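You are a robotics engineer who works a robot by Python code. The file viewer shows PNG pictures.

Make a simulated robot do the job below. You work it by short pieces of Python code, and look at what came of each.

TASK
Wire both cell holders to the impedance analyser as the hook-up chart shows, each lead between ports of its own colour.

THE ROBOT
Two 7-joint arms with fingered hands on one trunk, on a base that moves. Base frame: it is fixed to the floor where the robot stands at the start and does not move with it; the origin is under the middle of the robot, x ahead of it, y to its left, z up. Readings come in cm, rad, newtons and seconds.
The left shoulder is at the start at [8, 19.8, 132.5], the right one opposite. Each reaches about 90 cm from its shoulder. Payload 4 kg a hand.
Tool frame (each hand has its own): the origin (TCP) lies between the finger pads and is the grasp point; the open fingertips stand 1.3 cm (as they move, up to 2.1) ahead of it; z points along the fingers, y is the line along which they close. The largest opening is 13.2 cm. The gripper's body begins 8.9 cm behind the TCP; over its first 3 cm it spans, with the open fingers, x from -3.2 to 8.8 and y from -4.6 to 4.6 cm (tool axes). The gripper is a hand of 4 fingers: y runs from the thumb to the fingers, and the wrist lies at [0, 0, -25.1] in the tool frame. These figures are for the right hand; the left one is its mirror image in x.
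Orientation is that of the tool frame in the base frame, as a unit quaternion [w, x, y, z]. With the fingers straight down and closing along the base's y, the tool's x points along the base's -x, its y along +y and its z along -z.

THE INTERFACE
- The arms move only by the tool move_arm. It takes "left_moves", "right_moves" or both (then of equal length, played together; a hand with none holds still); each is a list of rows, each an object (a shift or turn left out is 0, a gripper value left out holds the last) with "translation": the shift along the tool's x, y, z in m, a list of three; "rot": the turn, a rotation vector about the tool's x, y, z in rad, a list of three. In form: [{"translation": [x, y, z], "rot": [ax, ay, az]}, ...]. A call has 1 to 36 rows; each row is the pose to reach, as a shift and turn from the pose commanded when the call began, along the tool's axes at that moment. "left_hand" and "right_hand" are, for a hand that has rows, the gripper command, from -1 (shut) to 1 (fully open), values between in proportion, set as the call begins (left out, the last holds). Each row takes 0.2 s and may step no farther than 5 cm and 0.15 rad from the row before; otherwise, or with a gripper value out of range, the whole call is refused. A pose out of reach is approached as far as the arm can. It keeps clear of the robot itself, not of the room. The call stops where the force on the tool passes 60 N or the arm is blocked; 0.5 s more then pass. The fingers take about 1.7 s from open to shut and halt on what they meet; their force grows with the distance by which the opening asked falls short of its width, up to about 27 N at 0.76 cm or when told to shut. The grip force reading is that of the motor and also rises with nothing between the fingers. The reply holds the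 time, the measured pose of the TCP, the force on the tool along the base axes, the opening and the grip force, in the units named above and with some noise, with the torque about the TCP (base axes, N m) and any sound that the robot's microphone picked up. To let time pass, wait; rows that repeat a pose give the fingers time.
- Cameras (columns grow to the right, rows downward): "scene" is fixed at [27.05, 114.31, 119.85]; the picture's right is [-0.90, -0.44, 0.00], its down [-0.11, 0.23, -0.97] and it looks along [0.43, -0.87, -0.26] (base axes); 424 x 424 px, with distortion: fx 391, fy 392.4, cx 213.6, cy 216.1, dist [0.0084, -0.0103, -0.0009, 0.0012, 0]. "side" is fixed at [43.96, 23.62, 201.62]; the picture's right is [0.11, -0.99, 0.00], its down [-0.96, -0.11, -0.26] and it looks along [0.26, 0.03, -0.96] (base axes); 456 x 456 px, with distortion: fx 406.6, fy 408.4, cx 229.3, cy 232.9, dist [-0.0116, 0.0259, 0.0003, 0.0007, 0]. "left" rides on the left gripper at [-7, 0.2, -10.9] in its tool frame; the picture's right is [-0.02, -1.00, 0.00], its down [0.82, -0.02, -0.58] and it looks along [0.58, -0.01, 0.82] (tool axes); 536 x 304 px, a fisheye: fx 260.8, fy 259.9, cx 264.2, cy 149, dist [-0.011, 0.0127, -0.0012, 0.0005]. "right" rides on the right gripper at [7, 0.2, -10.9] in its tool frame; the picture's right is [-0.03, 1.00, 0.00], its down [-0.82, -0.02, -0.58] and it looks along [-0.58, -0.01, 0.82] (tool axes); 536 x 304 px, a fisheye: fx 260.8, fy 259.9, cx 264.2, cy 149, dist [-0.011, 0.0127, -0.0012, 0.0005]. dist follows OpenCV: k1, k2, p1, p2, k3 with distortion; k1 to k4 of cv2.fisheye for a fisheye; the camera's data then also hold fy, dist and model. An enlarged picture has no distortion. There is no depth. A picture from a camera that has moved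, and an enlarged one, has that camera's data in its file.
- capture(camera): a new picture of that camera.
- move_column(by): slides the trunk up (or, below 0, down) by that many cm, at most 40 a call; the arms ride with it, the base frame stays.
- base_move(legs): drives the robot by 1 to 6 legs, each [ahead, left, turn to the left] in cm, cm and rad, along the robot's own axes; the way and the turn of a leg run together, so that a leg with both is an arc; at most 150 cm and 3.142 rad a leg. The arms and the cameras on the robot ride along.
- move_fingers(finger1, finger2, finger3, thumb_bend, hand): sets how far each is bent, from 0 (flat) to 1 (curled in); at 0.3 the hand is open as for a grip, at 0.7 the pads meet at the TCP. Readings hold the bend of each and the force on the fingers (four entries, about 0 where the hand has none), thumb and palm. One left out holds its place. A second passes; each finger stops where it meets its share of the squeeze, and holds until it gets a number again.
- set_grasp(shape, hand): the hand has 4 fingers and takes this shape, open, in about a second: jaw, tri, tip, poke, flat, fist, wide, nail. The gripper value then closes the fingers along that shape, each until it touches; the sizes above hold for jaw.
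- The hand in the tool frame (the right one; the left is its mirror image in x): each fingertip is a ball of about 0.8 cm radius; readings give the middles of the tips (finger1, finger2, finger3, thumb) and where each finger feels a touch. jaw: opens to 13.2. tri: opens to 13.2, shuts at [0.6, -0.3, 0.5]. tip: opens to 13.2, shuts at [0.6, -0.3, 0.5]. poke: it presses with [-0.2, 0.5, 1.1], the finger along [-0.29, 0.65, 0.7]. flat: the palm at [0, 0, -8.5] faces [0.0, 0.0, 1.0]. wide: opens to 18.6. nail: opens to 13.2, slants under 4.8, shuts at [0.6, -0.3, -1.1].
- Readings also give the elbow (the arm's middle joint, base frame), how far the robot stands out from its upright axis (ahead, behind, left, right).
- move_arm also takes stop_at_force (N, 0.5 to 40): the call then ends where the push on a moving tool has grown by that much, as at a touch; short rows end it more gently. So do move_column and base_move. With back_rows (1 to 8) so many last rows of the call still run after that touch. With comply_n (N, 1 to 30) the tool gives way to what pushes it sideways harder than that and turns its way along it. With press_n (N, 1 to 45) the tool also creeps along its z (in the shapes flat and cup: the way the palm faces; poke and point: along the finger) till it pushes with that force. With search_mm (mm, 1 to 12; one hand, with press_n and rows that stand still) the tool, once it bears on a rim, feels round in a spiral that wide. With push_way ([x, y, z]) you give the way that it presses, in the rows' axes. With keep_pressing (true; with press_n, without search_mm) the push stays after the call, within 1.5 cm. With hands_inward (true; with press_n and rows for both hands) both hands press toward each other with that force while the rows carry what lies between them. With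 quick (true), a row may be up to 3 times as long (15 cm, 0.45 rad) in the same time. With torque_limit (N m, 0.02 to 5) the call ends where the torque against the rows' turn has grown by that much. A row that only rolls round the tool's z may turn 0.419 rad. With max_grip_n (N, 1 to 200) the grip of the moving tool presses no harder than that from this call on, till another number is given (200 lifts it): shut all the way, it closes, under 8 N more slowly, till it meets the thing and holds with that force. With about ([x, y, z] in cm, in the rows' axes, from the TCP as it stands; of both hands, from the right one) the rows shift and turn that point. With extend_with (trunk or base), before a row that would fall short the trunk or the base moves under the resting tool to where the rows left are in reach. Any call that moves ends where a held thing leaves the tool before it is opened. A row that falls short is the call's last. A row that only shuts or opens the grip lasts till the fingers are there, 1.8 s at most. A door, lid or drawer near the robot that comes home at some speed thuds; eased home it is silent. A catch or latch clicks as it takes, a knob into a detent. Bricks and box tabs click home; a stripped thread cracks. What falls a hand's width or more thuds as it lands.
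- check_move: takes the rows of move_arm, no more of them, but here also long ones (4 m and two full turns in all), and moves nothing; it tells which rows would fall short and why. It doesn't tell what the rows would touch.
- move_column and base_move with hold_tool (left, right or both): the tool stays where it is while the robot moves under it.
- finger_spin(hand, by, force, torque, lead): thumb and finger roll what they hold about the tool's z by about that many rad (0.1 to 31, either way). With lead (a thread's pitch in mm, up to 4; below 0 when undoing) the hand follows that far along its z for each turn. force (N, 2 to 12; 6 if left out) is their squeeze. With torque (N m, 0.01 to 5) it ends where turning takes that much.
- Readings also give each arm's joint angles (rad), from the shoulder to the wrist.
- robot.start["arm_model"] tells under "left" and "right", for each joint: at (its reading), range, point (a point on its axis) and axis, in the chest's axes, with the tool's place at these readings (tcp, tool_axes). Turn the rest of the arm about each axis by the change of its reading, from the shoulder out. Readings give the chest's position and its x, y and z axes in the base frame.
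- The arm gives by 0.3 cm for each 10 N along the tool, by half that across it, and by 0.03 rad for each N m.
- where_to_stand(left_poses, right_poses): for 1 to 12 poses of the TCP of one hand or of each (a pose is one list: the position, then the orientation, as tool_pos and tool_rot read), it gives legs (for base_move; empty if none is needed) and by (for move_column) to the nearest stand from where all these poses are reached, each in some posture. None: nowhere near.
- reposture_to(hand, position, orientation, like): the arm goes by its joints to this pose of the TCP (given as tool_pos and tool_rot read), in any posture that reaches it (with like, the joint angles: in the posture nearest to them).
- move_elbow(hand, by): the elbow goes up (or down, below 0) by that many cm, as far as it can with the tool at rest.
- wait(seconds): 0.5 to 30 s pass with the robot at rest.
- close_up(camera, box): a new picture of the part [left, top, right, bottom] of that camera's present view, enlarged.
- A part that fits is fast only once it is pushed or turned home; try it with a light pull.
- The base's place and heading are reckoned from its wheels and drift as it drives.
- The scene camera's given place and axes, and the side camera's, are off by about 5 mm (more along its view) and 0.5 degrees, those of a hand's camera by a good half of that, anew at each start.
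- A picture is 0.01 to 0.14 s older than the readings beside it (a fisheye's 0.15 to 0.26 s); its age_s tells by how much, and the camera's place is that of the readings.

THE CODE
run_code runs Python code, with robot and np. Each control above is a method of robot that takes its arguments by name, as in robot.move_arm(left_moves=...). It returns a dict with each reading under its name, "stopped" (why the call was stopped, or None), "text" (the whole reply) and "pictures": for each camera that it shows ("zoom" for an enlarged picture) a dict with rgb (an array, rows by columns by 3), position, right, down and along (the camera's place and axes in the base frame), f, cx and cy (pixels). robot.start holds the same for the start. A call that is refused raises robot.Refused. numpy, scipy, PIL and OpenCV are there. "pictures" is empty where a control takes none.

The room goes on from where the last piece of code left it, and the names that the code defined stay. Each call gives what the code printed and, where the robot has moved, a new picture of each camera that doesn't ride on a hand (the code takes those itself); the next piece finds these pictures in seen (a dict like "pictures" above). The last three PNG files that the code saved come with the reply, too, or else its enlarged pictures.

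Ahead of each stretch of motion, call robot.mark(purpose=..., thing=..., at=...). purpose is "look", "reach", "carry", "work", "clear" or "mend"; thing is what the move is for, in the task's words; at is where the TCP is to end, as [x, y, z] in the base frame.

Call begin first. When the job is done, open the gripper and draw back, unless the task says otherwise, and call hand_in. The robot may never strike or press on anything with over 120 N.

Request:
begin()

```text
The code runs in /workdir/runs/start0.
t: 0.0
left_tool_pos: [39.65, 35.16, 98.62]
left_tool_rot: [0.0, 0.001, 1.0, 0.0]
left_contact_force: [0.7, 0.0, -0.5]
left_ft_torque: [-0.01, 0.0, -0.02]
left_opening: 13.2
left_gripper_force: 0.0
left_shape: jaw
left_bend: [0.3, 0.3, 0.3, 0.3]
left_finger forces: [0.1, 0.1, 0.0, 0.0, 0.0, 0.0]
left_fingertips: [[-1.8, 7.37, 0.45], [1.87, 7.4, 0.56], [1.84, -7.34, 0.51], [-1.83, -7.43, 0.4]]
left_joint angles: [0.454, -0.641, 1.662, 1.019, 1.216, -2.777, 2.334]
left_elbow: [13.63, 22.35, 113.27]
right_tool_pos: [38.53, -4.86, 98.78]
right_tool_rot: [0.0, 0.0, 1.0, 0.0]
right_contact_force: [0.2, -0.7, 1.3]
right_ft_torque: [0.0, -0.04, 0.0]
right_opening: 13.18
right_gripper_force: 0.1
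right_shape: jaw
right_bend: [0.3, 0.3, 0.3, 0.3]
right_finger forces: [0.1, 0.0, 0.0, 0.2, 0.0, 0.0]
right_fingertips: [[1.8, 7.3, 0.49], [-1.87, 7.42, 0.52], [-1.77, -7.42, 0.48], [1.8, -7.33, 0.47]]
right_joint angles: [-0.454, -0.681, 1.635, 1.107, 1.847, 2.861, 0.73]
right_elbow: [12.72, -17.37, 112.69]
trunk travel left (down, up): [-73.4, 10.6]
robot x, y, heading: [-0.03, -0.17, -0.0]
stands out: [49.1, 27.5, 43.5, 31.9]
chest position: [0.12, 0.01, 132.48]
chest axes: [[1.0, 0.0, -0.0013], [0.0, 1.0, -0.0006], [0.0013, 0.0006, 1.0]]
at 0 s; pictures: scene, side
```

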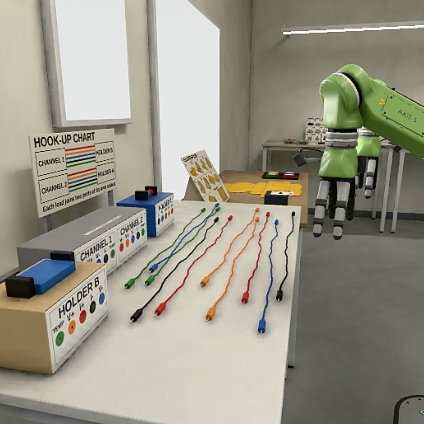

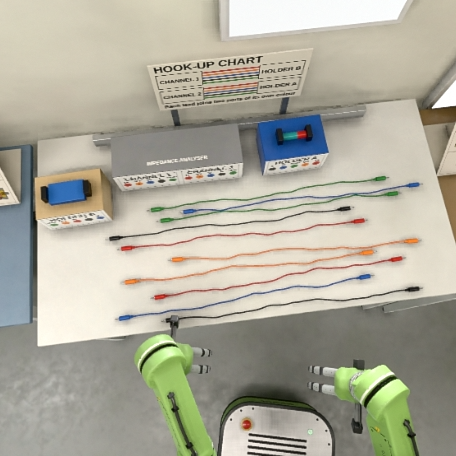

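```python
import numpy as np, cv2
from PIL import Image
print(robot.start.keys())
for k,v in robot.start['pictures'].items():
    print(k,{a:(b if a!='rgb' else b.shape) for a,b in v.items()})
def save(p,name):
    Image.fromarray(p['rgb']).save(name)
a=robot.close_up(camera='side',box=[140,40,320,130]); save(a['pictures']['zoom'],'chart.png'); print(a['text'])
print({k:(v if k!='rgb' else v.shape) for k,v in a['pictures']['zoom'].items()})
b=robot.close_up(camera='scene',box=[20,120,130,230]); save(b['pictures']['zoom'],'chart2.png')
c=robot.close_up(camera='side',box=[100,110,260,210]); save(c['pictures']['zoom'],'an.png')
```

```text
dict_keys(['stopped', 'text', 't', 'left_tool_pos', 'left_tool_rot', 'left_contact_force', 'left_ft_torque', 'left_opening', 'left_gripper_force', 'left_shape', 'left_bend', 'left_finger forces', 'left_fingertips', 'left_joint angles', 'left_elbow', 'right_tool_pos', 'right_tool_rot', 'right_contact_force', 'right_ft_torque', 'right_opening', 'right_gripper_force', 'right_shape', 'right_bend', 'right_finger forces', 'right_fingertips', 'right_joint angles', 'right_elbow', 'trunk travel left (down, up)', 'robot x, y, heading', 'stands out', 'chest position', 'chest axes', 'pictures', 'arm_model'])
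scene {'position': array([ 27.05, 114.31, 119.85]), 'right': array([-0.8957, -0.4448,  0.    ]), 'down': array([-0.1147,  0.2309, -0.9662]), 'along': array([ 0.4297, -0.8654, -0.2578]), 'f': 391.0, 'cx': 213.6, 'cy': 216.1, 'fy': 392.4, 'dist': array([ 0.0084, -0.0103, -0.0009,  0.0012,  0.    ]), 'model': 'radial', 'age_s': 0.089, 'rgb': (424, 424, 3)}
right {'position': array([ 31.6 ,  -4.64, 109.52]), 'right': array([2.610e-02, 9.997e-01, 3.000e-04]), 'down': array([ 0.8166, -0.0215,  0.5768]), 'along': array([ 0.5766, -0.0149, -0.8168]), 'f': 260.8, 'cx': 264.2, 'cy': 149.0, 'fy': 259.9, 'dist': array([-0.011 ,  0.0127, -0.0012,  0.0005]), 'model': 'fisheye', 'age_s': 0.25, 'rgb': (304, 536, 3)}
left {'position': array([ 46.59,  35.44, 109.53]), 'right': array([ 0.025 , -0.9997, -0.0012]), 'down': array([-0.8156, -0.0211,  0.5781]), 'along': array([-0.578 , -0.0135, -0.816 ]), 'f': 260.8, 'cx': 264.2, 'cy': 149.0, 'fy': 259.9, 'dist': array([-0.011 ,  0.0127, -0.0012,  0.0005]), 'model': 'fisheye', 'age_s': 0.181, 'rgb': (304, 536, 3)}
side {'position': array([ 43.96,  23.62, 201.62]), 'right': array([ 0.1133, -0.9936,  0.    ]), 'down': array([-0.9586, -0.1093, -0.2631]), 'along': array([ 0.2614,  0.0298, -0.9648]), 'f': 406.6, 'cx': 229.3, 'cy': 232.9, 'fy': 408.4, 'dist': array([-0.0116,  0.0259,  0.0003,  0.0007,  0.    ]), 'model': 'radial', 'age_s': 0.106, 'rgb': (456, 456, 3)}
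2.53 times; it has an f, cx and cy of its own
{'position': array([ 43.96,  23.62, 201.62]), 'right': array([ 0.1133, -0.9936,  0.    ]), 'down': array([-0.9586, -0.1093, -0.2631]), 'along': array([ 0.2614,  0.0298, -0.9648]), 'f': 1028.5, 'cx': 226.5, 'cy': 589.1, 'age_s': 0.106, 'rgb': (456, 456, 3)}
at 0 s; pictures: chart.png, chart2.png, an.png
```

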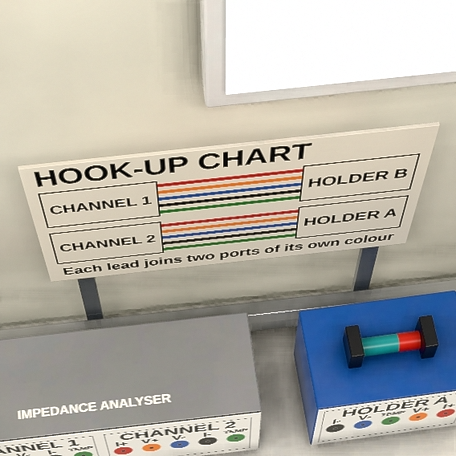

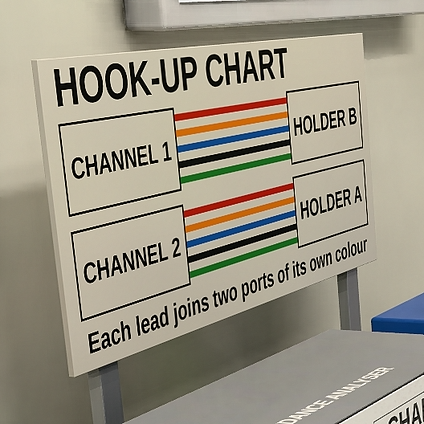

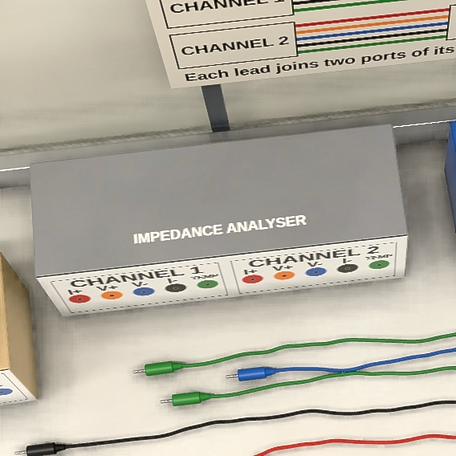

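```python
Z={}
def zoom(cam,box,name=None):
    p=robot.close_up(camera=cam,box=box)['pictures']['zoom']
    if name: 
        Z[name]=p; save(p,name+'.png')
    return p
zoom('side',[25,160,125,240],'sB'); zoom('side',[245,105,335,185],'sA'); zoom('scene',[0,240,120,380],'cB')
```

```text
at 0 s; pictures: sB.png, sA.png, cB.png
```

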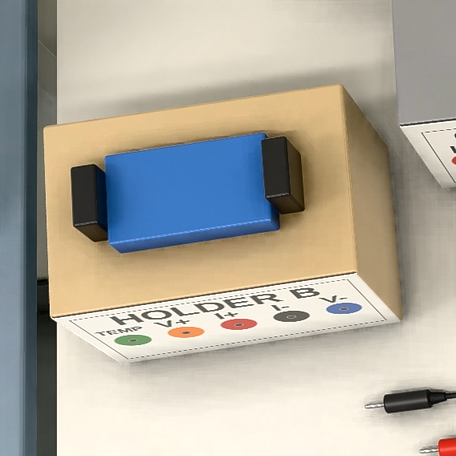

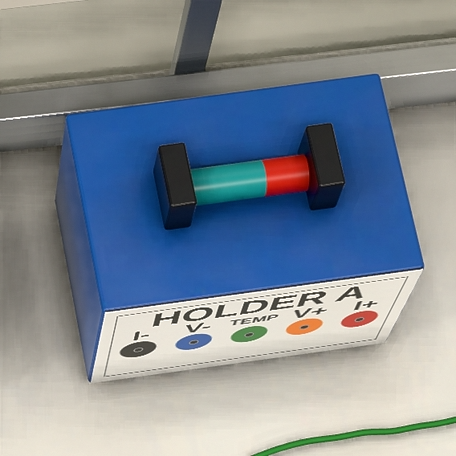

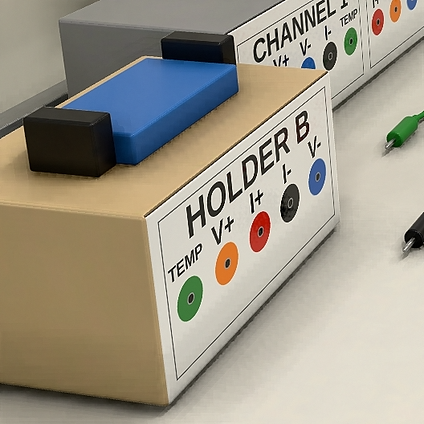

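```python
zoom('side',[95,195,225,335],'sL'); zoom('side',[325,165,445,305],'sR'); zoom('scene',[70,185,190,285],'cAn')
```

```text
at 0 s; pictures: sL.png, sR.png, cAn.png
```

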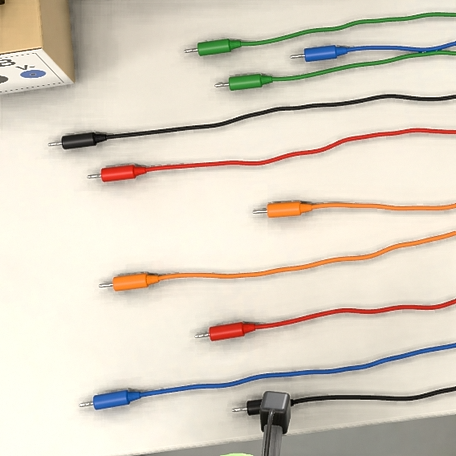

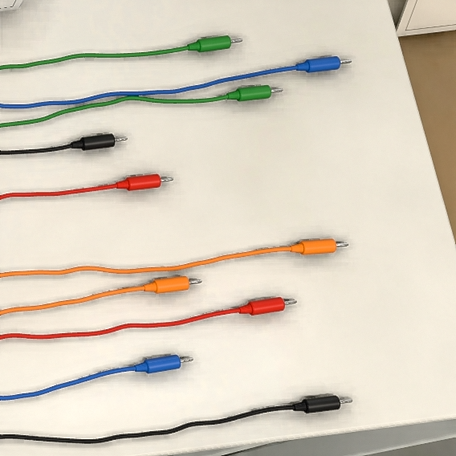

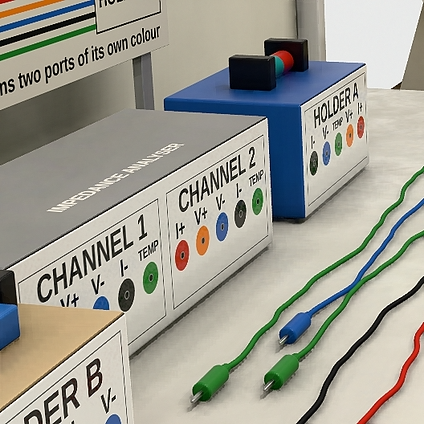

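```python
zoom('scene',[115,195,305,345],'cL'); 
save(robot.start['pictures']['left'],'l0.png'); save(robot.start['pictures']['right'],'r0.png')
import json
print(robot.start['arm_model'])
```

```text
{'left': {'at': [0.45396, -0.64036, 1.66068, 1.01875, 1.21684, -2.77664, 2.33368], 'range': [[-1.8675, 1.8675], [-1.15192, 2.16421], [-0.45379, 1.65806], [0.03491, 2.56563], [-2.86234, 2.86234], [-2.86234, 2.86234], [-3.00197, 3.00197]], 'point': [[7.82, 19.67, 10.04], [7.83, 19.68, 0.03], [-1.17, 15.29, -13.45], [13.39, 22.39, -19.14], [22.68, 26.92, -17.93], [39.31, 35.04, -8.54], [39.33, 35.05, -15.54]], 'axis': [[-0.0013, -0.0006, 1.0], [0.4385, -0.8987, 0.0001], [0.4385, -0.8987, 0.0001], [0.4385, -0.8987, 0.0001], [-0.8014, -0.391, -0.4526], [-0.5996, -0.6265, 0.4979], [-0.0021, -0.0016, 1.0]], 'slides': [False, False, False, False, False, False, False], 'tcp': [39.36, 35.08, -33.67], 'tool_axes': [[-1.0, 0.0004, -0.0021], [0.0004, 1.0, 0.0016], [0.0021, 0.0016, -1.0]]}, 'right': {'at': [-0.45309, -0.68103, 1.63555, 1.10619, 1.84691, 2.86007, 0.7292], 'range': [[-1.8675, 1.8675], [-1.15192, 2.16421], [-0.45379, 1.65806], [0.03491, 2.56563], [-2.86234, 2.86234], [-2.86234, 2.86234], [-3.00197, 3.00197]], 'point': [[7.82, -19.83, 10.02], [7.83, -19.83, 0.01], [-1.66, -24.45, -13.05], [12.55, -17.53, -19.79], [21.81, -13.02, -18.36], [38.26, -5.01, -8.57], [38.27, -5.0, -15.57]], 'axis': [[0.0013, 0.0006, -1.0], [0.4378, -0.8991, 0.0001], [0.4378, -0.8991, 0.0001], [0.4378, -0.8991, 0.0001], [0.7926, 0.386, 0.472], [0.6467, 0.5774, -0.4985], [0.0018, 0.0009, -1.0]], 'slides': [False, False, False, False, False, False, False], 'tcp': [38.31, -4.99, -33.7], 'tool_axes': [[-1.0, 0.0001, -0.0018], [0.0001, 1.0, 0.0009], [0.0018, 0.0009, -1.0]]}}
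at 0 s; pictures: cL.png, l0.png, r0.png
```

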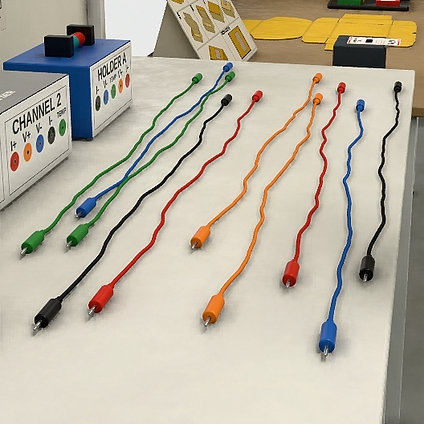

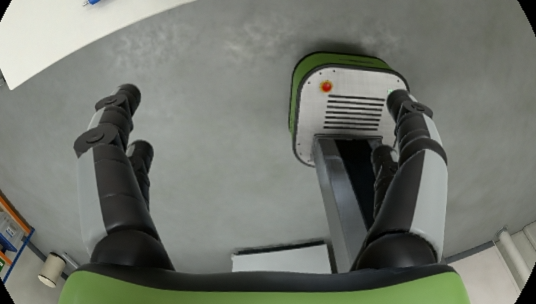

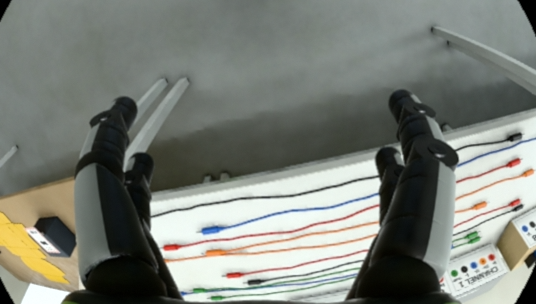

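```python
from scipy.spatial.transform import Rotation as Rot
def ray(p,u,v):
    fy=p.get('fy',p['f'])
    if 'dist' in p:
        K=np.array([[p['f'],0,p['cx']],[0,fy,p['cy']],[0,0,1]],float)
        pt=np.array([[[u,v]]],float)
        if p['model']=='fisheye': x,y=cv2.fisheye.undistortPoints(pt,K,np.array(p['dist'],float))[0,0]
        else: x,y=cv2.undistortPoints(pt,K,np.array(p['dist'],float))[0,0]
    else:
        x=(u-p['cx'])/p['f']; y=(v-p['cy'])/fy
    d=np.array(p['along'])+x*np.array(p['right'])+y*np.array(p['down'])
    return np.array(p['position'],float), d/np.linalg.norm(d)
def proj(p,X):
    d=np.array(X,float)-p['position']; c=np.array([d@p['right'],d@p['down'],d@p['along']])
    fy=p.get('fy',p['f'])
    if 'dist' in p:
        K=np.array([[p['f'],0,p['cx']],[0,fy,p['cy']],[0,0,1]],float)
        if p['model']=='fisheye': return cv2.fisheye.projectPoints(c.reshape(1,1,3),np.zeros(3),np.zeros(3),K,np.array(p['dist'],float))[0].ravel()
        return cv2.projectPoints(c.reshape(1,1,3),np.zeros(3),np.zeros(3),K,np.array(p['dist'],float))[0].ravel()
    return np.array([p['cx']+p['f']*c[0]/c[2],p['cy']+fy*c[1]/c[2]])
def tri(rays):
    A=np.zeros((3,3));b=np.zeros(3)
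    for o,d in rays:
        M=np.eye(3)-np.outer(d,d);A+=M;b+=M@o
    X=np.linalg.solve(A,b)
    return X,[np.linalg.norm(np.cross(X-o,d)) for o,d in rays]
def onz(p,u,v,z):
    o,d=ray(p,u,v); return o+d*(z-o[2])/d[2]
np.set_printoptions(precision=2,suppress=True,linewidth=160)
# rough
for n,(a,b) in {'Bgreen':((132,340),(190,298)),'Borange':((186,331),(226,262)),'Bred':((239,324),(260,231)),'Bblack':((291,316),(290,203)),'Bblue':((344,309),(317,176))}.items():
    print(n,*tri([ray(Z['sB'],*a),ray(Z['cB'],*b)]))
for n,(a,b) in {'Ablack':((138,349),(313,163)),'Ablue':((193,342),(326,153)),'Agreen':((249,334),(338,144)),'Aor':((304,327),(350,135)),'Ared':((359,319),(361,127))}.items():
    print(n,*tri([ray(Z['sA'],*a),ray(Z['cAn'],*b)]))
Z['an']=c['pictures']['zoom']
for n,(a,b) in {'1black':((175,287),(126,295)),'1green':((207,283),(150,277)),'2red':((251,279),(182,255)),'2or':((283,275),(202,240)),'2blue':((315,271),(222,226)),'2black':((347,268),(240,213)),'2green':((379,264),(257,201))}.items():
    print(n,*tri([ray(Z['an'],*a),ray(Z['cAn'],*b)]))
for n,(a,b) in {'g1':((187,49),(22,256)),'g2':((216,85),(68,249)),'blk':((49,144),(35,331)),'red':((88,176),(89,318)),'or1':((254,211),(191,253)),'or2':((99,285),(205,330)),'red2':((196,335),(286,291)),'blue2':((80,405),(324,360))}.items():
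    print(n,*tri([ray(Z['sL'],*a),ray(Z['cL'],*b)]))
zoom('side',[110,160,186,200],'s1');zoom('side',[172,150,248,190],'s2'); zoom('side',[100,222,176,298],'sp')
```

```text
Bgreen [71.19 78.29 87.23] [np.float64(0.46559776951477966), np.float64(0.46559776951479276)]
Borange [72.18 74.98 87.2 ] [np.float64(0.465331454705921), np.float64(0.46533145470595516)]
Bred [73.04 71.71 87.14] [np.float64(0.4735655342923481), np.float64(0.4735655342923468)]
Bblack [73.93 68.48 87.1 ] [np.float64(0.5023081795085433), np.float64(0.502308179508555)]
Bblue [74.82 65.19 87.1 ] [np.float64(0.4626576341334316), np.float64(0.4626576341334421)]
Ablack [95.91 16.1  86.81] [np.float64(0.7154527740482107), np.float64(0.7154527740481882)]
Ablue [96.71 12.85 86.84] [np.float64(0.7293867301581967), np.float64(0.729386730158215)]
Agreen [97.61  9.52 86.8 ] [np.float64(0.7520408711650303), np.float64(0.7520408711650618)]
Aor [98.41  6.24 86.83] [np.float64(0.7758585878573854), np.float64(0.7758585878574015)]
Ared [99.29  2.95 86.79] [np.float64(0.8160546181165612), np.float64(0.8160546181165663)]
1black [88.26 49.08 87.  ] [np.float64(0.6630084879708393), np.float64(0.6630084879708337)]
1green [89.08 45.77 87.03] [np.float64(0.6735662287788486), np.float64(0.6735662287788384)]
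2red [90.06 41.2  87.01] [np.float64(0.6762012097999147), np.float64(0.6762012097999026)]
2or [90.9  37.88 87.  ] [np.float64(0.6748749893912822), np.float64(0.6748749893913156)]
2blue [91.71 34.54 86.99] [np.float64(0.7167247772487784), np.float64(0.7167247772487503)]
2black [92.48 31.21 86.95] [np.float64(0.6818894574167836), np.float64(0.6818894574167808)]
2green [93.33 27.87 86.9 ] [np.float64(0.6997165090496927), np.float64(0.6997165090496944)]
g1 [80.   52.85 82.45] [np.float64(0.6776591437828798), np.float64(0.6776591437828726)]
g2 [76.82 49.6  82.47] [np.float64(0.6438488349258591), np.float64(0.6438488349258655)]
blk [69.5  64.   82.72] [np.float64(0.5216103337031628), np.float64(0.5216103337031525)]
red [66.97 59.97 82.48] [np.float64(0.5077954237327551), np.float64(0.5077954237327708)]
or1 [65.53 44.42 82.14] [np.float64(0.48967991542058986), np.float64(0.48967991542058503)]
or2 [57.25 57.23 82.4 ] [np.float64(0.4228879592263883), np.float64(0.42288795922637357)]
red2 [53.85 47.88 82.31] [np.float64(0.3971367819994091), np.float64(0.3971367819994085)]
blue2 [46.77 57.06 82.36] [np.float64(0.2583960409296744), np.float64(0.2583960409296786)]
at 0 s; pictures: s1.png, s2.png, sp.png
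```

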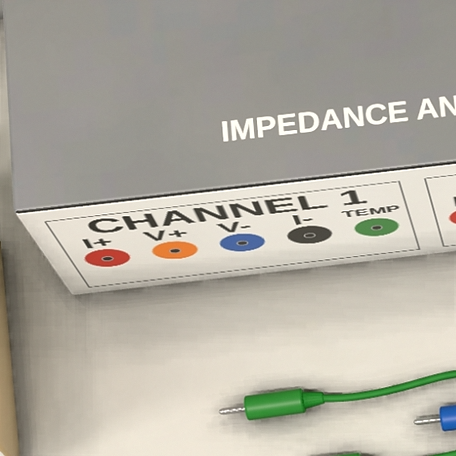

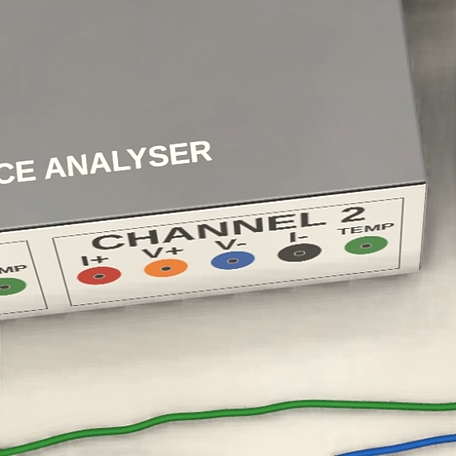

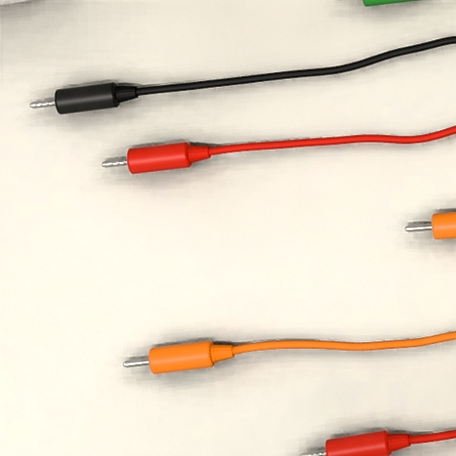

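```python
import time
zoom('side',[235,170,335,230],'smid'); zoom('scene',[290,50,424,250],'chand'); zoom('left',[220,30,470,290],'lbase')
S=robot.start['pictures']['side']
for n,px in {'edgeL':(38,346),'edgeR':(452,294),'backR':(415,99),'backL':(38,141)}.items(): print(n,onz(S,*px,81.8))
```

```text
edgeL [37.28 77.65 81.8 ]
edgeR [ 65.45 -39.7   81.8 ]
backR [129.58 -29.33  81.8 ]
backL [100.09  92.84  81.8 ]
at 0 s; pictures: smid.png, chand.png, lbase.png
```

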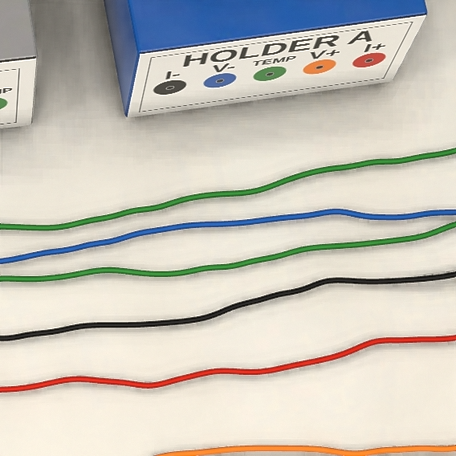

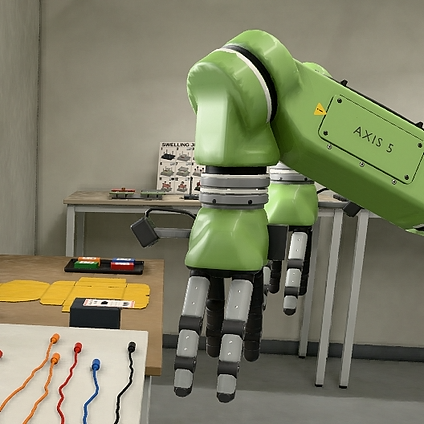

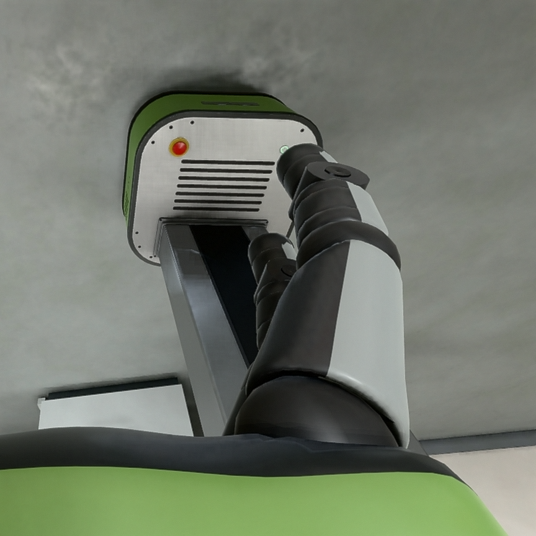

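```python
zoom('right',[430,200,536,304],'r1'); zoom('right',[150,200,290,304],'r2'); zoom('right',[420,110,536,226],'r3')
```

```text
at 0 s; pictures: r1.png, r2.png, r3.png
```

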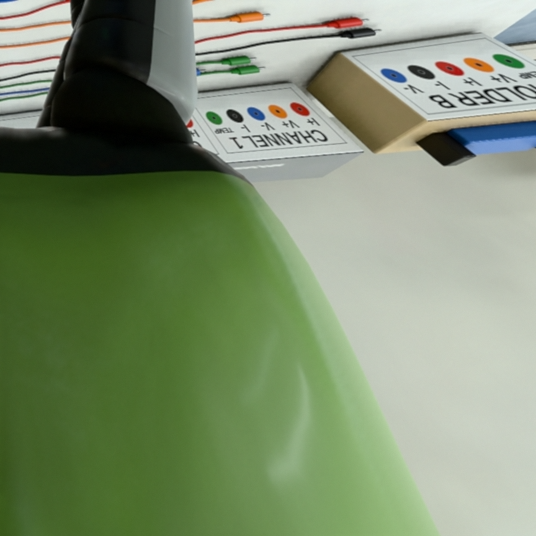

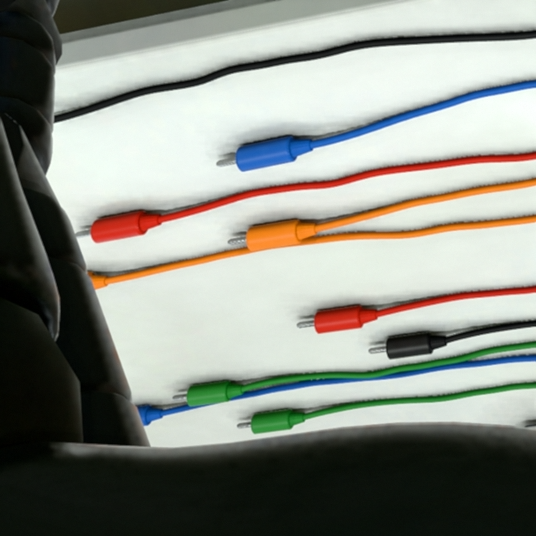

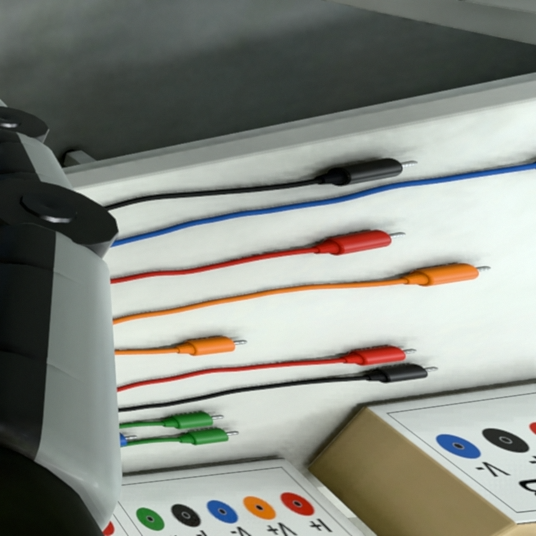

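```python
R0=robot.start['pictures']['right']; L0=robot.start['pictures']['left']
TH=np.radians(13.8)
def uv(X,th=None):
    th=TH if th is None else th
    X=np.array(X,float); return np.array([np.cos(th)*X[0]+np.sin(th)*X[1],-np.sin(th)*X[0]+np.cos(th)*X[1],X[2]])
for n,px in {'legFR':(184,80),'leg other':(163,81),'legFL':(434,29),'legFL2':(448,44),'foot1':(208,175),'foot2':(226,174),'foot3':(445,124)}.items(): print(n,uv(onz(R0,*px,0)))
# base top corners by two cameras
print('estop',tri([ray(S,246,425),ray(L0,326,87)]))
print('lamp',tri([ray(S,311,432),ray(L0,392,94)]))
zb=tri([ray(S,246,425),ray(L0,326,87)])[0][2]
for px in [(318,137),(376,139),(330,66),(380,70),(298,110)]: print(px,onz(L0,*px,zb))
for n,px in {'edgeL':(38,346),'edgeR':(452,294),'backR':(415,99),'backL':(38,141)}.items(): print(n,uv(onz(S,*px,81.8)))
zoom('right',[170,140,270,200],'r4'); zoom('left',[200,180,400,304],'l4')
```

```text
legFR [ 57.37 -57.44   0.  ]
leg other [ 54.44 -67.47   0.  ]
legFL [58.73 62.19  0.  ]
legFL2 [67.11 70.82  0.  ]
foot1 [113.21 -67.81  -0.  ]
foot2 [115.09 -57.5    0.  ]
foot3 [114.58  72.3   -0.  ]
estop (array([14.22, 13.39, 25.85]), [np.float64(0.23328119039596085), np.float64(0.23328119039596443)])
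lamp (array([ 14.82, -11.74,  28.23]), [np.float64(0.058797255755696075), np.float64(0.058797255755701494)])
(318, 137) [-6.45 13.42 25.85]
(376, 139) [ -6.49 -11.43  25.85]
(330, 66) [22.2  12.79 25.85]
(380, 70) [22.61 -5.91 25.85]
(298, 110) [ 4.88 22.33 25.85]
edgeL [54.73 66.51 81.8 ]
edgeR [ 54.09 -54.16  81.8 ]
backR [118.85 -59.39  81.8 ]
backL [119.35  66.28  81.8 ]
at 0 s; pictures: r4.png, l4.png
```

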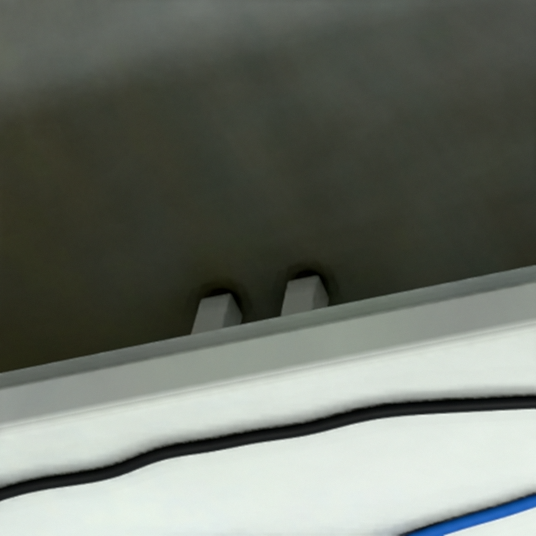

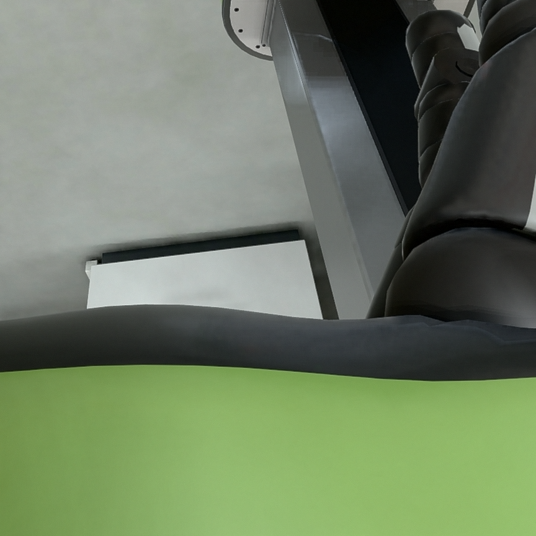

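```python
from scipy.optimize import least_squares
AM=robot.start['arm_model']
def rotm(ax,a):
    ax=np.array(ax,float); ax/=np.linalg.norm(ax); return Rot.from_rotvec(ax*a).as_matrix()
def fk(h,q,full=False):
    m=AM[h]; R=np.eye(3); t=np.zeros(3); pts=[]
    for i in range(7):
        p=np.array(m['point'][i]); pts.append(R@p+t)
        Ri=rotm(m['axis'][i],q[i]-m['at'][i]); ti=p-Ri@p
        t=R@ti+t; R=R@Ri
    P=R@np.array(m['tcp'])+t; Rt=R@np.array(m['tool_axes']).T
    return (P,Rt,pts) if full else (P,Rt)
def ori(h,yaw,tilt):
    n=np.array([np.cos(yaw),np.sin(yaw),0]); k=np.array([0,0,1.])
    z=np.sin(tilt)*n-np.cos(tilt)*k; c=np.cos(tilt)*n+np.sin(tilt)*k
    x=c if h=='right' else -c
    return np.array([x,np.cross(z,x),z]).T
def q2R(q): return Rot.from_quat([q[1],q[2],q[3],q[0]]).as_matrix()
def R2q(R):
    x,y,z,w=Rot.from_matrix(R).as_quat(); return [float(w),float(x),float(y),float(z)]
def ik_all(h,P,R,n=25):
    # analytic: J1, planar redundancy over J3, spherical wrist
    m=AM[h]; lo,hi=np.array(m['range']).T; at=np.array(m['at']); pt=np.array(m['point'])
    W=P-25.13*R[:,2]; s=pt[1]; d=W-s
    a1=np.array(m['axis'][0]); sg=np.sign(a1[2])
    w0=pt[5]-s; yaw0=np.arctan2(w0[1],w0[0]); yaw=np.arctan2(d[1],d[0]); q1=at[0]+sg*(yaw-yaw0)
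    e=np.array([np.cos(yaw0),np.sin(yaw0),0]); pl=lambda v: complex(v@e,v[2])
    l1,l2,l3=pl(pt[2]-pt[1]),pl(pt[3]-pt[2]),pl(pt[5]-pt[3]); T=complex(np.hypot(d[0],d[1]),d[2])
    out=[]
    for q3 in np.linspace(lo[2],hi[2],n):
        A=l1+l2*np.exp(1j*(q3-at[2])); B=l3*np.exp(1j*(q3-at[2]))
        cs=(abs(T)**2-abs(A)**2-abs(B)**2)/(2*abs(A)*abs(B))
        if abs(cs)>1: continue
        for sgn in (1,-1):
            d4=np.angle(np.exp(1j*(sgn*np.arccos(cs)-np.angle(B/A)))); q4=at[3]+d4
            d2=np.angle(T/(A+B*np.exp(1j*d4))); q2=at[1]+d2
            q=np.array([q1,q2,q3,q4,*at[4:]])
            if np.any(q[:4]<lo[:4]) or np.any(q[:4]>hi[:4]): continue
            R4=np.eye(3)
            for i in range(4): R4=R4@rotm(m['axis'][i],q[i]-at[i])
            M=R4.T@R@np.linalg.inv(np.array(m['tool_axes']).T)
            a5,a6,a7=[np.array(m['axis'][i])/np.linalg.norm(m['axis'][i]) for i in (4,5,6)]
            tg=M@a7; k=a5@tg
            c0=(a5@a6)*(a6@a7); c1=a5@a7-c0; c2=a5@np.cross(a6,a7); r=np.hypot(c1,c2)
            if abs(k-c0)>r: continue
            for s6 in (1,-1):
                d6=np.arctan2(c2,c1)+s6*np.arccos((k-c0)/r); v=rotm(a6,d6)@a7
                pv=v-a5*(a5@v); ptg=tg-a5*(a5@tg); d5=np.arctan2(a5@np.cross(pv,ptg),pv@ptg)
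                M7=(rotm(a5,d5)@rotm(a6,d6)).T@M; d7=Rot.from_matrix(M7).as_rotvec()@a7
                qq=q.copy(); qq[4:]=np.angle(np.exp(1j*(at[4:]+[d5,d6,d7]))); out.append(qq)
    return out
for h in ('left','right'):
    P,R=fk(h,AM[h]['at']); sol=ik_all(h,P,R); print(h,len(sol)); 
    for q in sol[-2:]: 
        P2,R2=fk(h,q); print(q,P2-P,np.abs(R2-R).max())
def show(h,u,v,z,yaw,tilt,u0,v0,zc):
    P=np.array([u-u0,v-v0,z-zc]); sol=ik_all(h,P,ori(h,yaw,tilt))
    s=''
    for b in (1,-1):
        ss=[q for q in sol if np.sign(q[5])==b]
        if ss: s+=f'  | {ss[len(ss)//2]}'
    print(h,(u,v,round(np.degrees(yaw))),s)
u0,v0,zc,t=38,12,132.5,np.radians(40)
for a in [(86,58,87,0),(86,44,87,0),(95,17,87,0),(95,4,87,0),(91,28,82.5,np.pi/2),(89,19,82.5,np.pi/2),(70,38,82.5,np.pi/2),(57,28,82.5,np.pi/2)]: show('left',*a,t,u0,v0,zc)
for a in [(95,36,87,0),(95,22,87,0),(95,-8,87,0),(95,-22,87,0),(92,-35,82.5,-np.pi/2),(89,-45,82.5,-np.pi/2),(70,-42,82.5,-np.pi/2),(57,-42,82.5,-np.pi/2)]: show('right',*a,t,u0,v0,zc)
```

```text
left 4
[ 0.45 -0.64  1.66  1.02  1.92  2.78  3.04] [-0.   -0.01 -0.  ] 5.872038966181492e-16
[ 0.45 -0.64  1.66  1.02  1.22 -2.78  2.34] [-0. -0. -0.] 2.295255999151813e-16
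right 4
[-0.45 -0.69  1.66  1.09  1.88  2.82  0.77] [ 0. -0. -0.] 2.220446049250313e-16
[-0.45 -0.69  1.66  1.09  1.26 -2.82  0.14] [ 0.01 -0.    0.  ] 6.527981280535222e-16
left (86, 58, 0)   | [ 0.83 -0.24  0.6   1.48 -3.11  1.61 -2.87]  | [ 0.83 -0.24  0.6   1.48  0.99 -1.61  1.23]
left (86, 44, 0)   | [ 0.47 -0.52  0.6   1.76  3.04  1.44 -2.47]  | [ 0.47 -0.52  0.6   1.76  0.73 -1.44  1.5 ]
left (95, 17, 0)   | [-0.42 -0.23  0.6   1.46  2.46  1.41 -1.54]  | [-0.42 -0.23  0.6   1.46  0.12 -1.41  2.41]
left (95, 4, 0)   | [-0.7   0.04  0.51  1.23  2.26  1.48 -1.27]  | [-0.7   0.04  0.51  1.23 -0.02 -1.48  2.72]
left (91, 28, 90)   | [-0.41  0.37  0.25  0.95  1.64  2.32 -0.53]  | [-0.41  0.37  0.25  0.95  0.2  -2.32 -1.97]
left (89, 19, 90)   | [-0.59  0.52  0.16  0.83  1.62  2.42 -0.41]  | [-0.59  0.52  0.16  0.83  0.33 -2.42 -1.71]
left (70, 38, 90)   | [-0.39 -0.56  0.6   1.65  1.51  2.46 -0.73]  | [-0.39 -0.56  0.6   1.65  0.27 -2.46 -1.96]
left (57, 28, 90)   | [-1.06 -1.06  1.31  1.21  1.51  2.83 -0.28]  | [-1.06 -1.06  1.31  1.21  0.91 -2.83 -0.88]
right (95, 36, 0)   | [-0.93  0.63  0.16  0.79  2.16  1.39 -0.92]  | [-0.93  0.63  0.16  0.79 -0.19 -1.39  3.01]
right (95, 22, 0)   | [-0.73  0.08  0.51  1.17  2.24  1.48 -1.23]  | [-0.73  0.08  0.51  1.17 -0.04 -1.48  2.77]
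right (95, -8, 0)   | [ 0.01 -0.33  0.6   1.57  2.76  1.36 -1.96]  | [ 0.01 -0.33  0.6   1.57  0.39 -1.36  1.95]
right (95, -22, 0)   | [ 0.41 -0.23  0.6   1.46  3.02  1.41 -2.4 ]  | [ 0.41 -0.23  0.6   1.46  0.68 -1.41  1.55]
right (92, -35, -90)   | [ 0.23  0.26  0.34  1.    1.93  1.73 -0.73]  | [ 0.23  0.26  0.34  1.   -0.15 -1.73 -2.81]
right (89, -45, -90)   | [ 0.45  0.28  0.34  0.96  2.04  1.55 -0.82]  | [ 0.45  0.28  0.34  0.96 -0.19 -1.55 -3.05]
right (70, -42, -90)   | [ 0.64 -0.43  0.6   1.53  2.13  1.53 -1.04]  | [ 0.64 -0.43  0.6   1.53 -0.12 -1.53  2.99]
right (57, -42, -90)   | [ 1.02 -0.62  0.43  1.89  2.39  1.3  -1.31]  | [ 1.02 -0.62  0.43  1.89 -0.03 -1.3   2.56]
at 0 s; pictures: none, as the robot has not moved
```

```python
robot.mark(purpose='reach',thing='plug of the first lead',at=[38.5,-4.9,98.8])
r=robot.set_grasp(shape='tip',hand='right'); print(r['text'])
p=robot.capture(camera='right')['pictures']['right']; save(p,'r.png')
zoom('side',[290,345,390,425],'sh'); zoom('scene',[330,130,410,220],'ch')
```

```text
t: 0.9
left_tool_pos: [39.66, 35.17, 98.65]
left_tool_rot: [-0.001, 0.001, 1.0, 0.0]
left_contact_force: [0.0, -0.5, -0.3]
left_ft_torque: [-0.01, -0.04, 0.01]
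left_opening: 13.2
left_gripper_force: 0.1
left_shape: jaw
left_bend: [0.3, 0.3, 0.3, 0.3]
left_finger forces: [0.0, 0.0, 0.0, 0.1, 0.1, 0.1]
left_fingertips: [[-1.8, 7.37, 0.45], [1.87, 7.4, 0.56], [1.84, -7.34, 0.51], [-1.83, -7.43, 0.4]]
left_joint angles: [0.454, -0.639, 1.663, 1.014, 1.218, -2.779, 2.335]
left_elbow: [13.43, 22.67, 112.92]
right_tool_pos: [38.53, -4.84, 98.79]
right_tool_rot: [-0.001, 0.0, 1.0, 0.0]
right_contact_force: [-0.3, 0.6, -0.5]
right_ft_torque: [0.0, 0.02, 0.0]
right_opening: 13.18
right_gripper_force: 0.1
right_shape: tip
right_bend: [0.3, 0.3, 0.3, 0.3]
right_finger forces: [0.0, 0.0, 0.1, 0.0, 0.1, 0.0]
right_fingertips: [[1.8, 7.3, 0.49], [-1.87, 7.42, 0.52], [-1.77, -7.42, 0.48], [1.8, -7.33, 0.47]]
right_joint angles: [-0.454, -0.681, 1.639, 1.101, 1.845, 2.862, 0.728]
right_elbow: [12.72, -17.37, 112.69]
trunk travel left (down, up): [-73.4, 10.6]
robot x, y, heading: [-0.03, -0.17, -0.0]
stands out: [49.1, 27.5, 43.5, 31.9]
chest position: [0.12, 0.01, 132.48]
chest axes: [[1.0, 0.0, -0.0013], [0.0, 1.0, -0.0006], [0.0013, 0.0006, 1.0]]
at 1 s; pictures: scene, side, r.png, sh.png, ch.png
```

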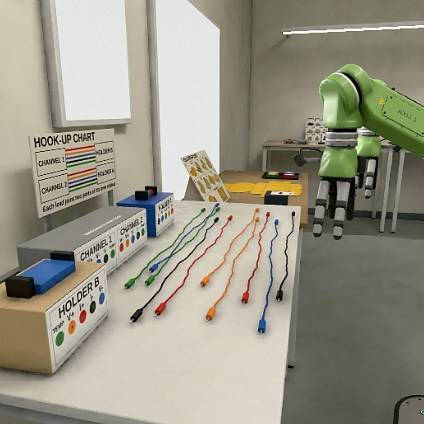

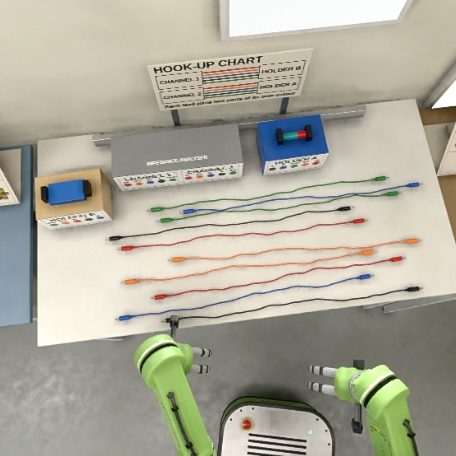

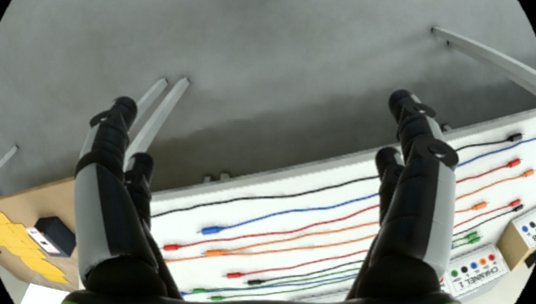

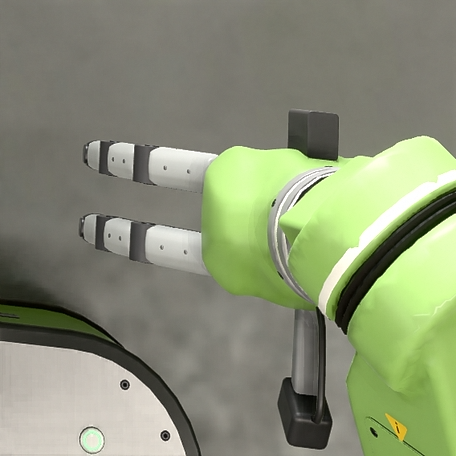

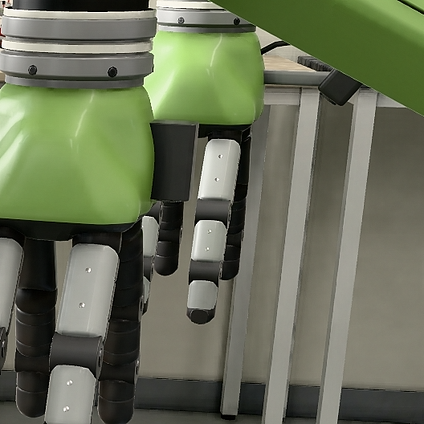

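```python
def gv(op): return float(np.clip(2*op/13.2-1,-1,1))
r=robot.move_arm(right_moves=[{'translation':[0,0,0],'rot':[0,0,0]}],right_hand=gv(3.0)); print(r['text'])
p=robot.capture(camera='right')['pictures']['right']; save(p,'r.png')
zoom('side',[290,345,390,425],'sh'); zoom('scene',[330,130,410,220],'ch')
```

```text
t: 3.9
left_tool_pos: [39.66, 35.17, 98.65]
left_tool_rot: [-0.001, 0.001, 1.0, 0.0]
left_contact_force: [0.9, -0.2, 0.1]
left_mean force: [0.0, 0.11, 0.15]
left_ft_torque: [0.02, -0.01, 0.01]
left_opening: 13.2
left_gripper_force: 0.1
left_shape: jaw
left_bend: [0.3, 0.3, 0.3, 0.3]
left_finger forces: [0.0, 0.1, 0.0, 0.0, 0.0, 0.0]
left_fingertips: [[-1.8, 7.37, 0.45], [1.87, 7.4, 0.56], [1.84, -7.34, 0.51], [-1.83, -7.43, 0.4]]
left_joint angles: [0.454, -0.639, 1.663, 1.014, 1.218, -2.779, 2.335]
left_elbow: [13.43, 22.67, 112.92]
right_tool_pos: [38.44, -4.87, 98.76]
right_tool_rot: [-0.001, 0.0, 1.0, 0.0]
right_contact_force: [-1.1, 0.8, -0.5]
right_mean force: [-0.18, 0.04, 0.1]
right_ft_torque: [0.02, 0.04, -0.03]
right_opening: 2.92
right_gripper_force: 0.1
right_shape: tip
right_bend: [0.61, 0.61, 0.61, 0.61]
right_finger forces: [0.0, 0.0, 0.1, 0.0, 0.0, 0.0]
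right_fingertips: [[1.85, 2.21, 0.52], [-1.77, 2.18, 0.6], [-1.8, -2.26, 0.48], [1.79, -2.33, 0.5]]
right_joint angles: [-0.454, -0.686, 1.642, 1.105, 1.845, 2.862, 0.728]
right_elbow: [12.81, -17.7, 112.73]
right joints allow a turn about the tool's z of: [2.269, -3.665]
trunk travel left (down, up): [-73.4, 10.6]
robot x, y, heading: [-0.03, -0.17, -0.0]
stands out: [49.1, 27.5, 43.5, 31.9]
chest position: [0.12, 0.02, 132.48]
chest axes: [[1.0, 0.0, -0.0013], [0.0, 1.0, -0.0006], [0.0013, 0.0006, 1.0]]
at 4 s; pictures: scene, side, r.png, sh.png, ch.png
```

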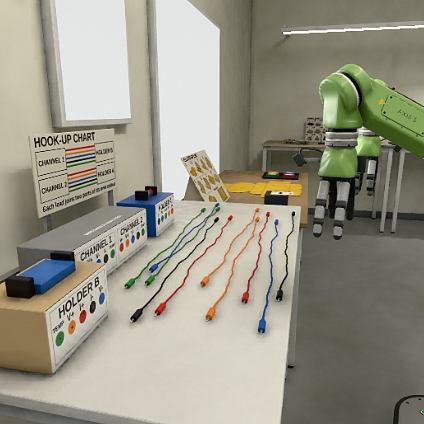

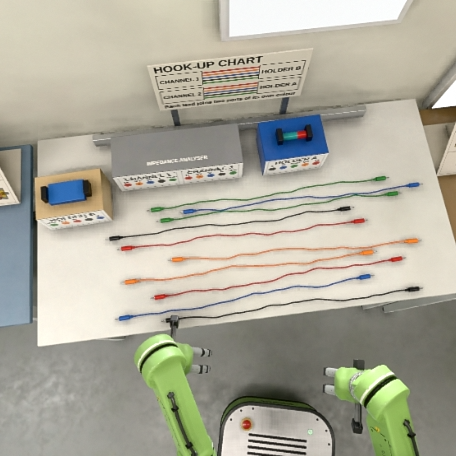

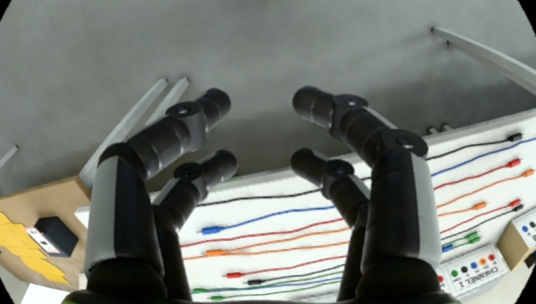

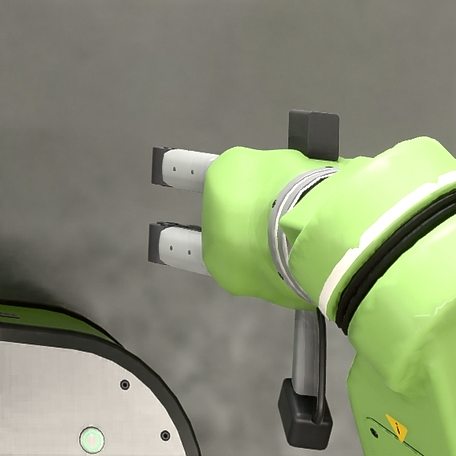

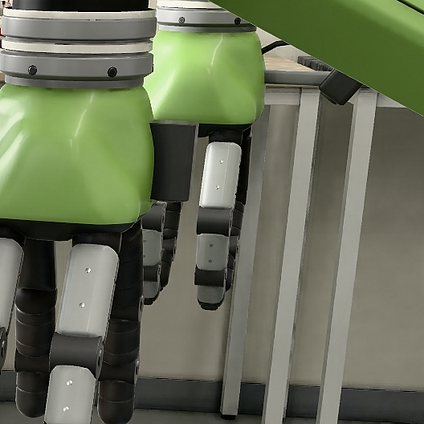

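```python
def topview(cam,u0,u1,v0,v1,z,sc=20,th=None,tile=76):
    # mosaic of 6x enlargements, rectified to the plane z; picture: up=+u, left=+v
    th=TH if th is None else th
    base=robot.capture(camera=cam)['pictures'][cam]
    W=int((v1-v0)*sc);H=int((u1-u0)*sc)
    vv,uu=np.meshgrid(v1-(np.arange(W)+.5)/sc,u1-(np.arange(H)+.5)/sc)
    X=np.stack([np.cos(th)*uu-np.sin(th)*vv,np.sin(th)*uu+np.cos(th)*vv,np.full_like(uu,z)],-1)
    d=X-base['position']; c=np.stack([d@base['right'],d@base['down'],d@base['along']],-1)
    xn,yn=c[...,0]/c[...,2],c[...,1]/c[...,2]
    px=base['cx']+base['f']*xn; py=base['cy']+base['f']*yn
    out=np.zeros((H,W,3),np.uint8); N=base['rgb'].shape[0]
    for l in range(int(max(px.min()-3,0)),int(min(px.max(),N-1)),tile-8):
        for t in range(int(max(py.min()-3,0)),int(min(py.max(),N-1)),tile-8):
            if not np.any((px>l)&(px<l+tile)&(py>t)&(py<t+tile)): continue
            l2,t2=min(l,N-tile),min(t,N-tile)
            p=robot.close_up(camera=cam,box=[l2,t2,l2+tile,t2+tile])['pictures']['zoom']
            mx=(p['cx']+p['f']*xn).astype(np.float32); my=(p['cy']+p['f']*yn).astype(np.float32)
            m=(mx>2)&(mx<p['rgb'].shape[1]-3)&(my>2)&(my<p['rgb'].shape[0]-3)
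            out[m]=cv2.remap(p['rgb'],mx,my,cv2.INTER_LINEAR)[m]
    return out
def grid(img,u1,v1,sc,step=10):
    im=img.copy(); H,W=im.shape[:2]
    for v in np.arange(np.floor(v1/step)*step,v1-W/sc,-step):
        x=int((v1-v)*sc); cv2.line(im,(x,0),(x,8),(255,0,255),1); cv2.putText(im,str(int(v)),(x+2,20),0,0.45,(255,0,255),1)
    for u in np.arange(np.floor(u1/step)*step,u1-H/sc,-step):
        y=int((u1-u)*sc); cv2.line(im,(0,y),(8,y),(255,0,255),1); cv2.putText(im,str(int(u)),(10,y+4),0,0.45,(255,0,255),1)
    return im
TV0=topview('side',52,100,-52,52,82.3,sc=14)
Image.fromarray(grid(TV0,100,52,14)).save('tv.png')
zf=zoom('right',[130,20,400,290],'rf')
print({k:v for k,v in zf.items() if k!='rgb'})
```

```text
{'position': array([ 31.5 ,  -4.66, 109.62]), 'right': array([0.02, 1.  , 0.  ]), 'down': array([ 0.82, -0.02,  0.58]), 'along': array([ 0.58, -0.01, -0.82]), 'f': 415.5, 'cx': 265.8, 'cy': 253.2, 'age_s': 0.256}
at 4 s; pictures: tv.png, rf.png
```

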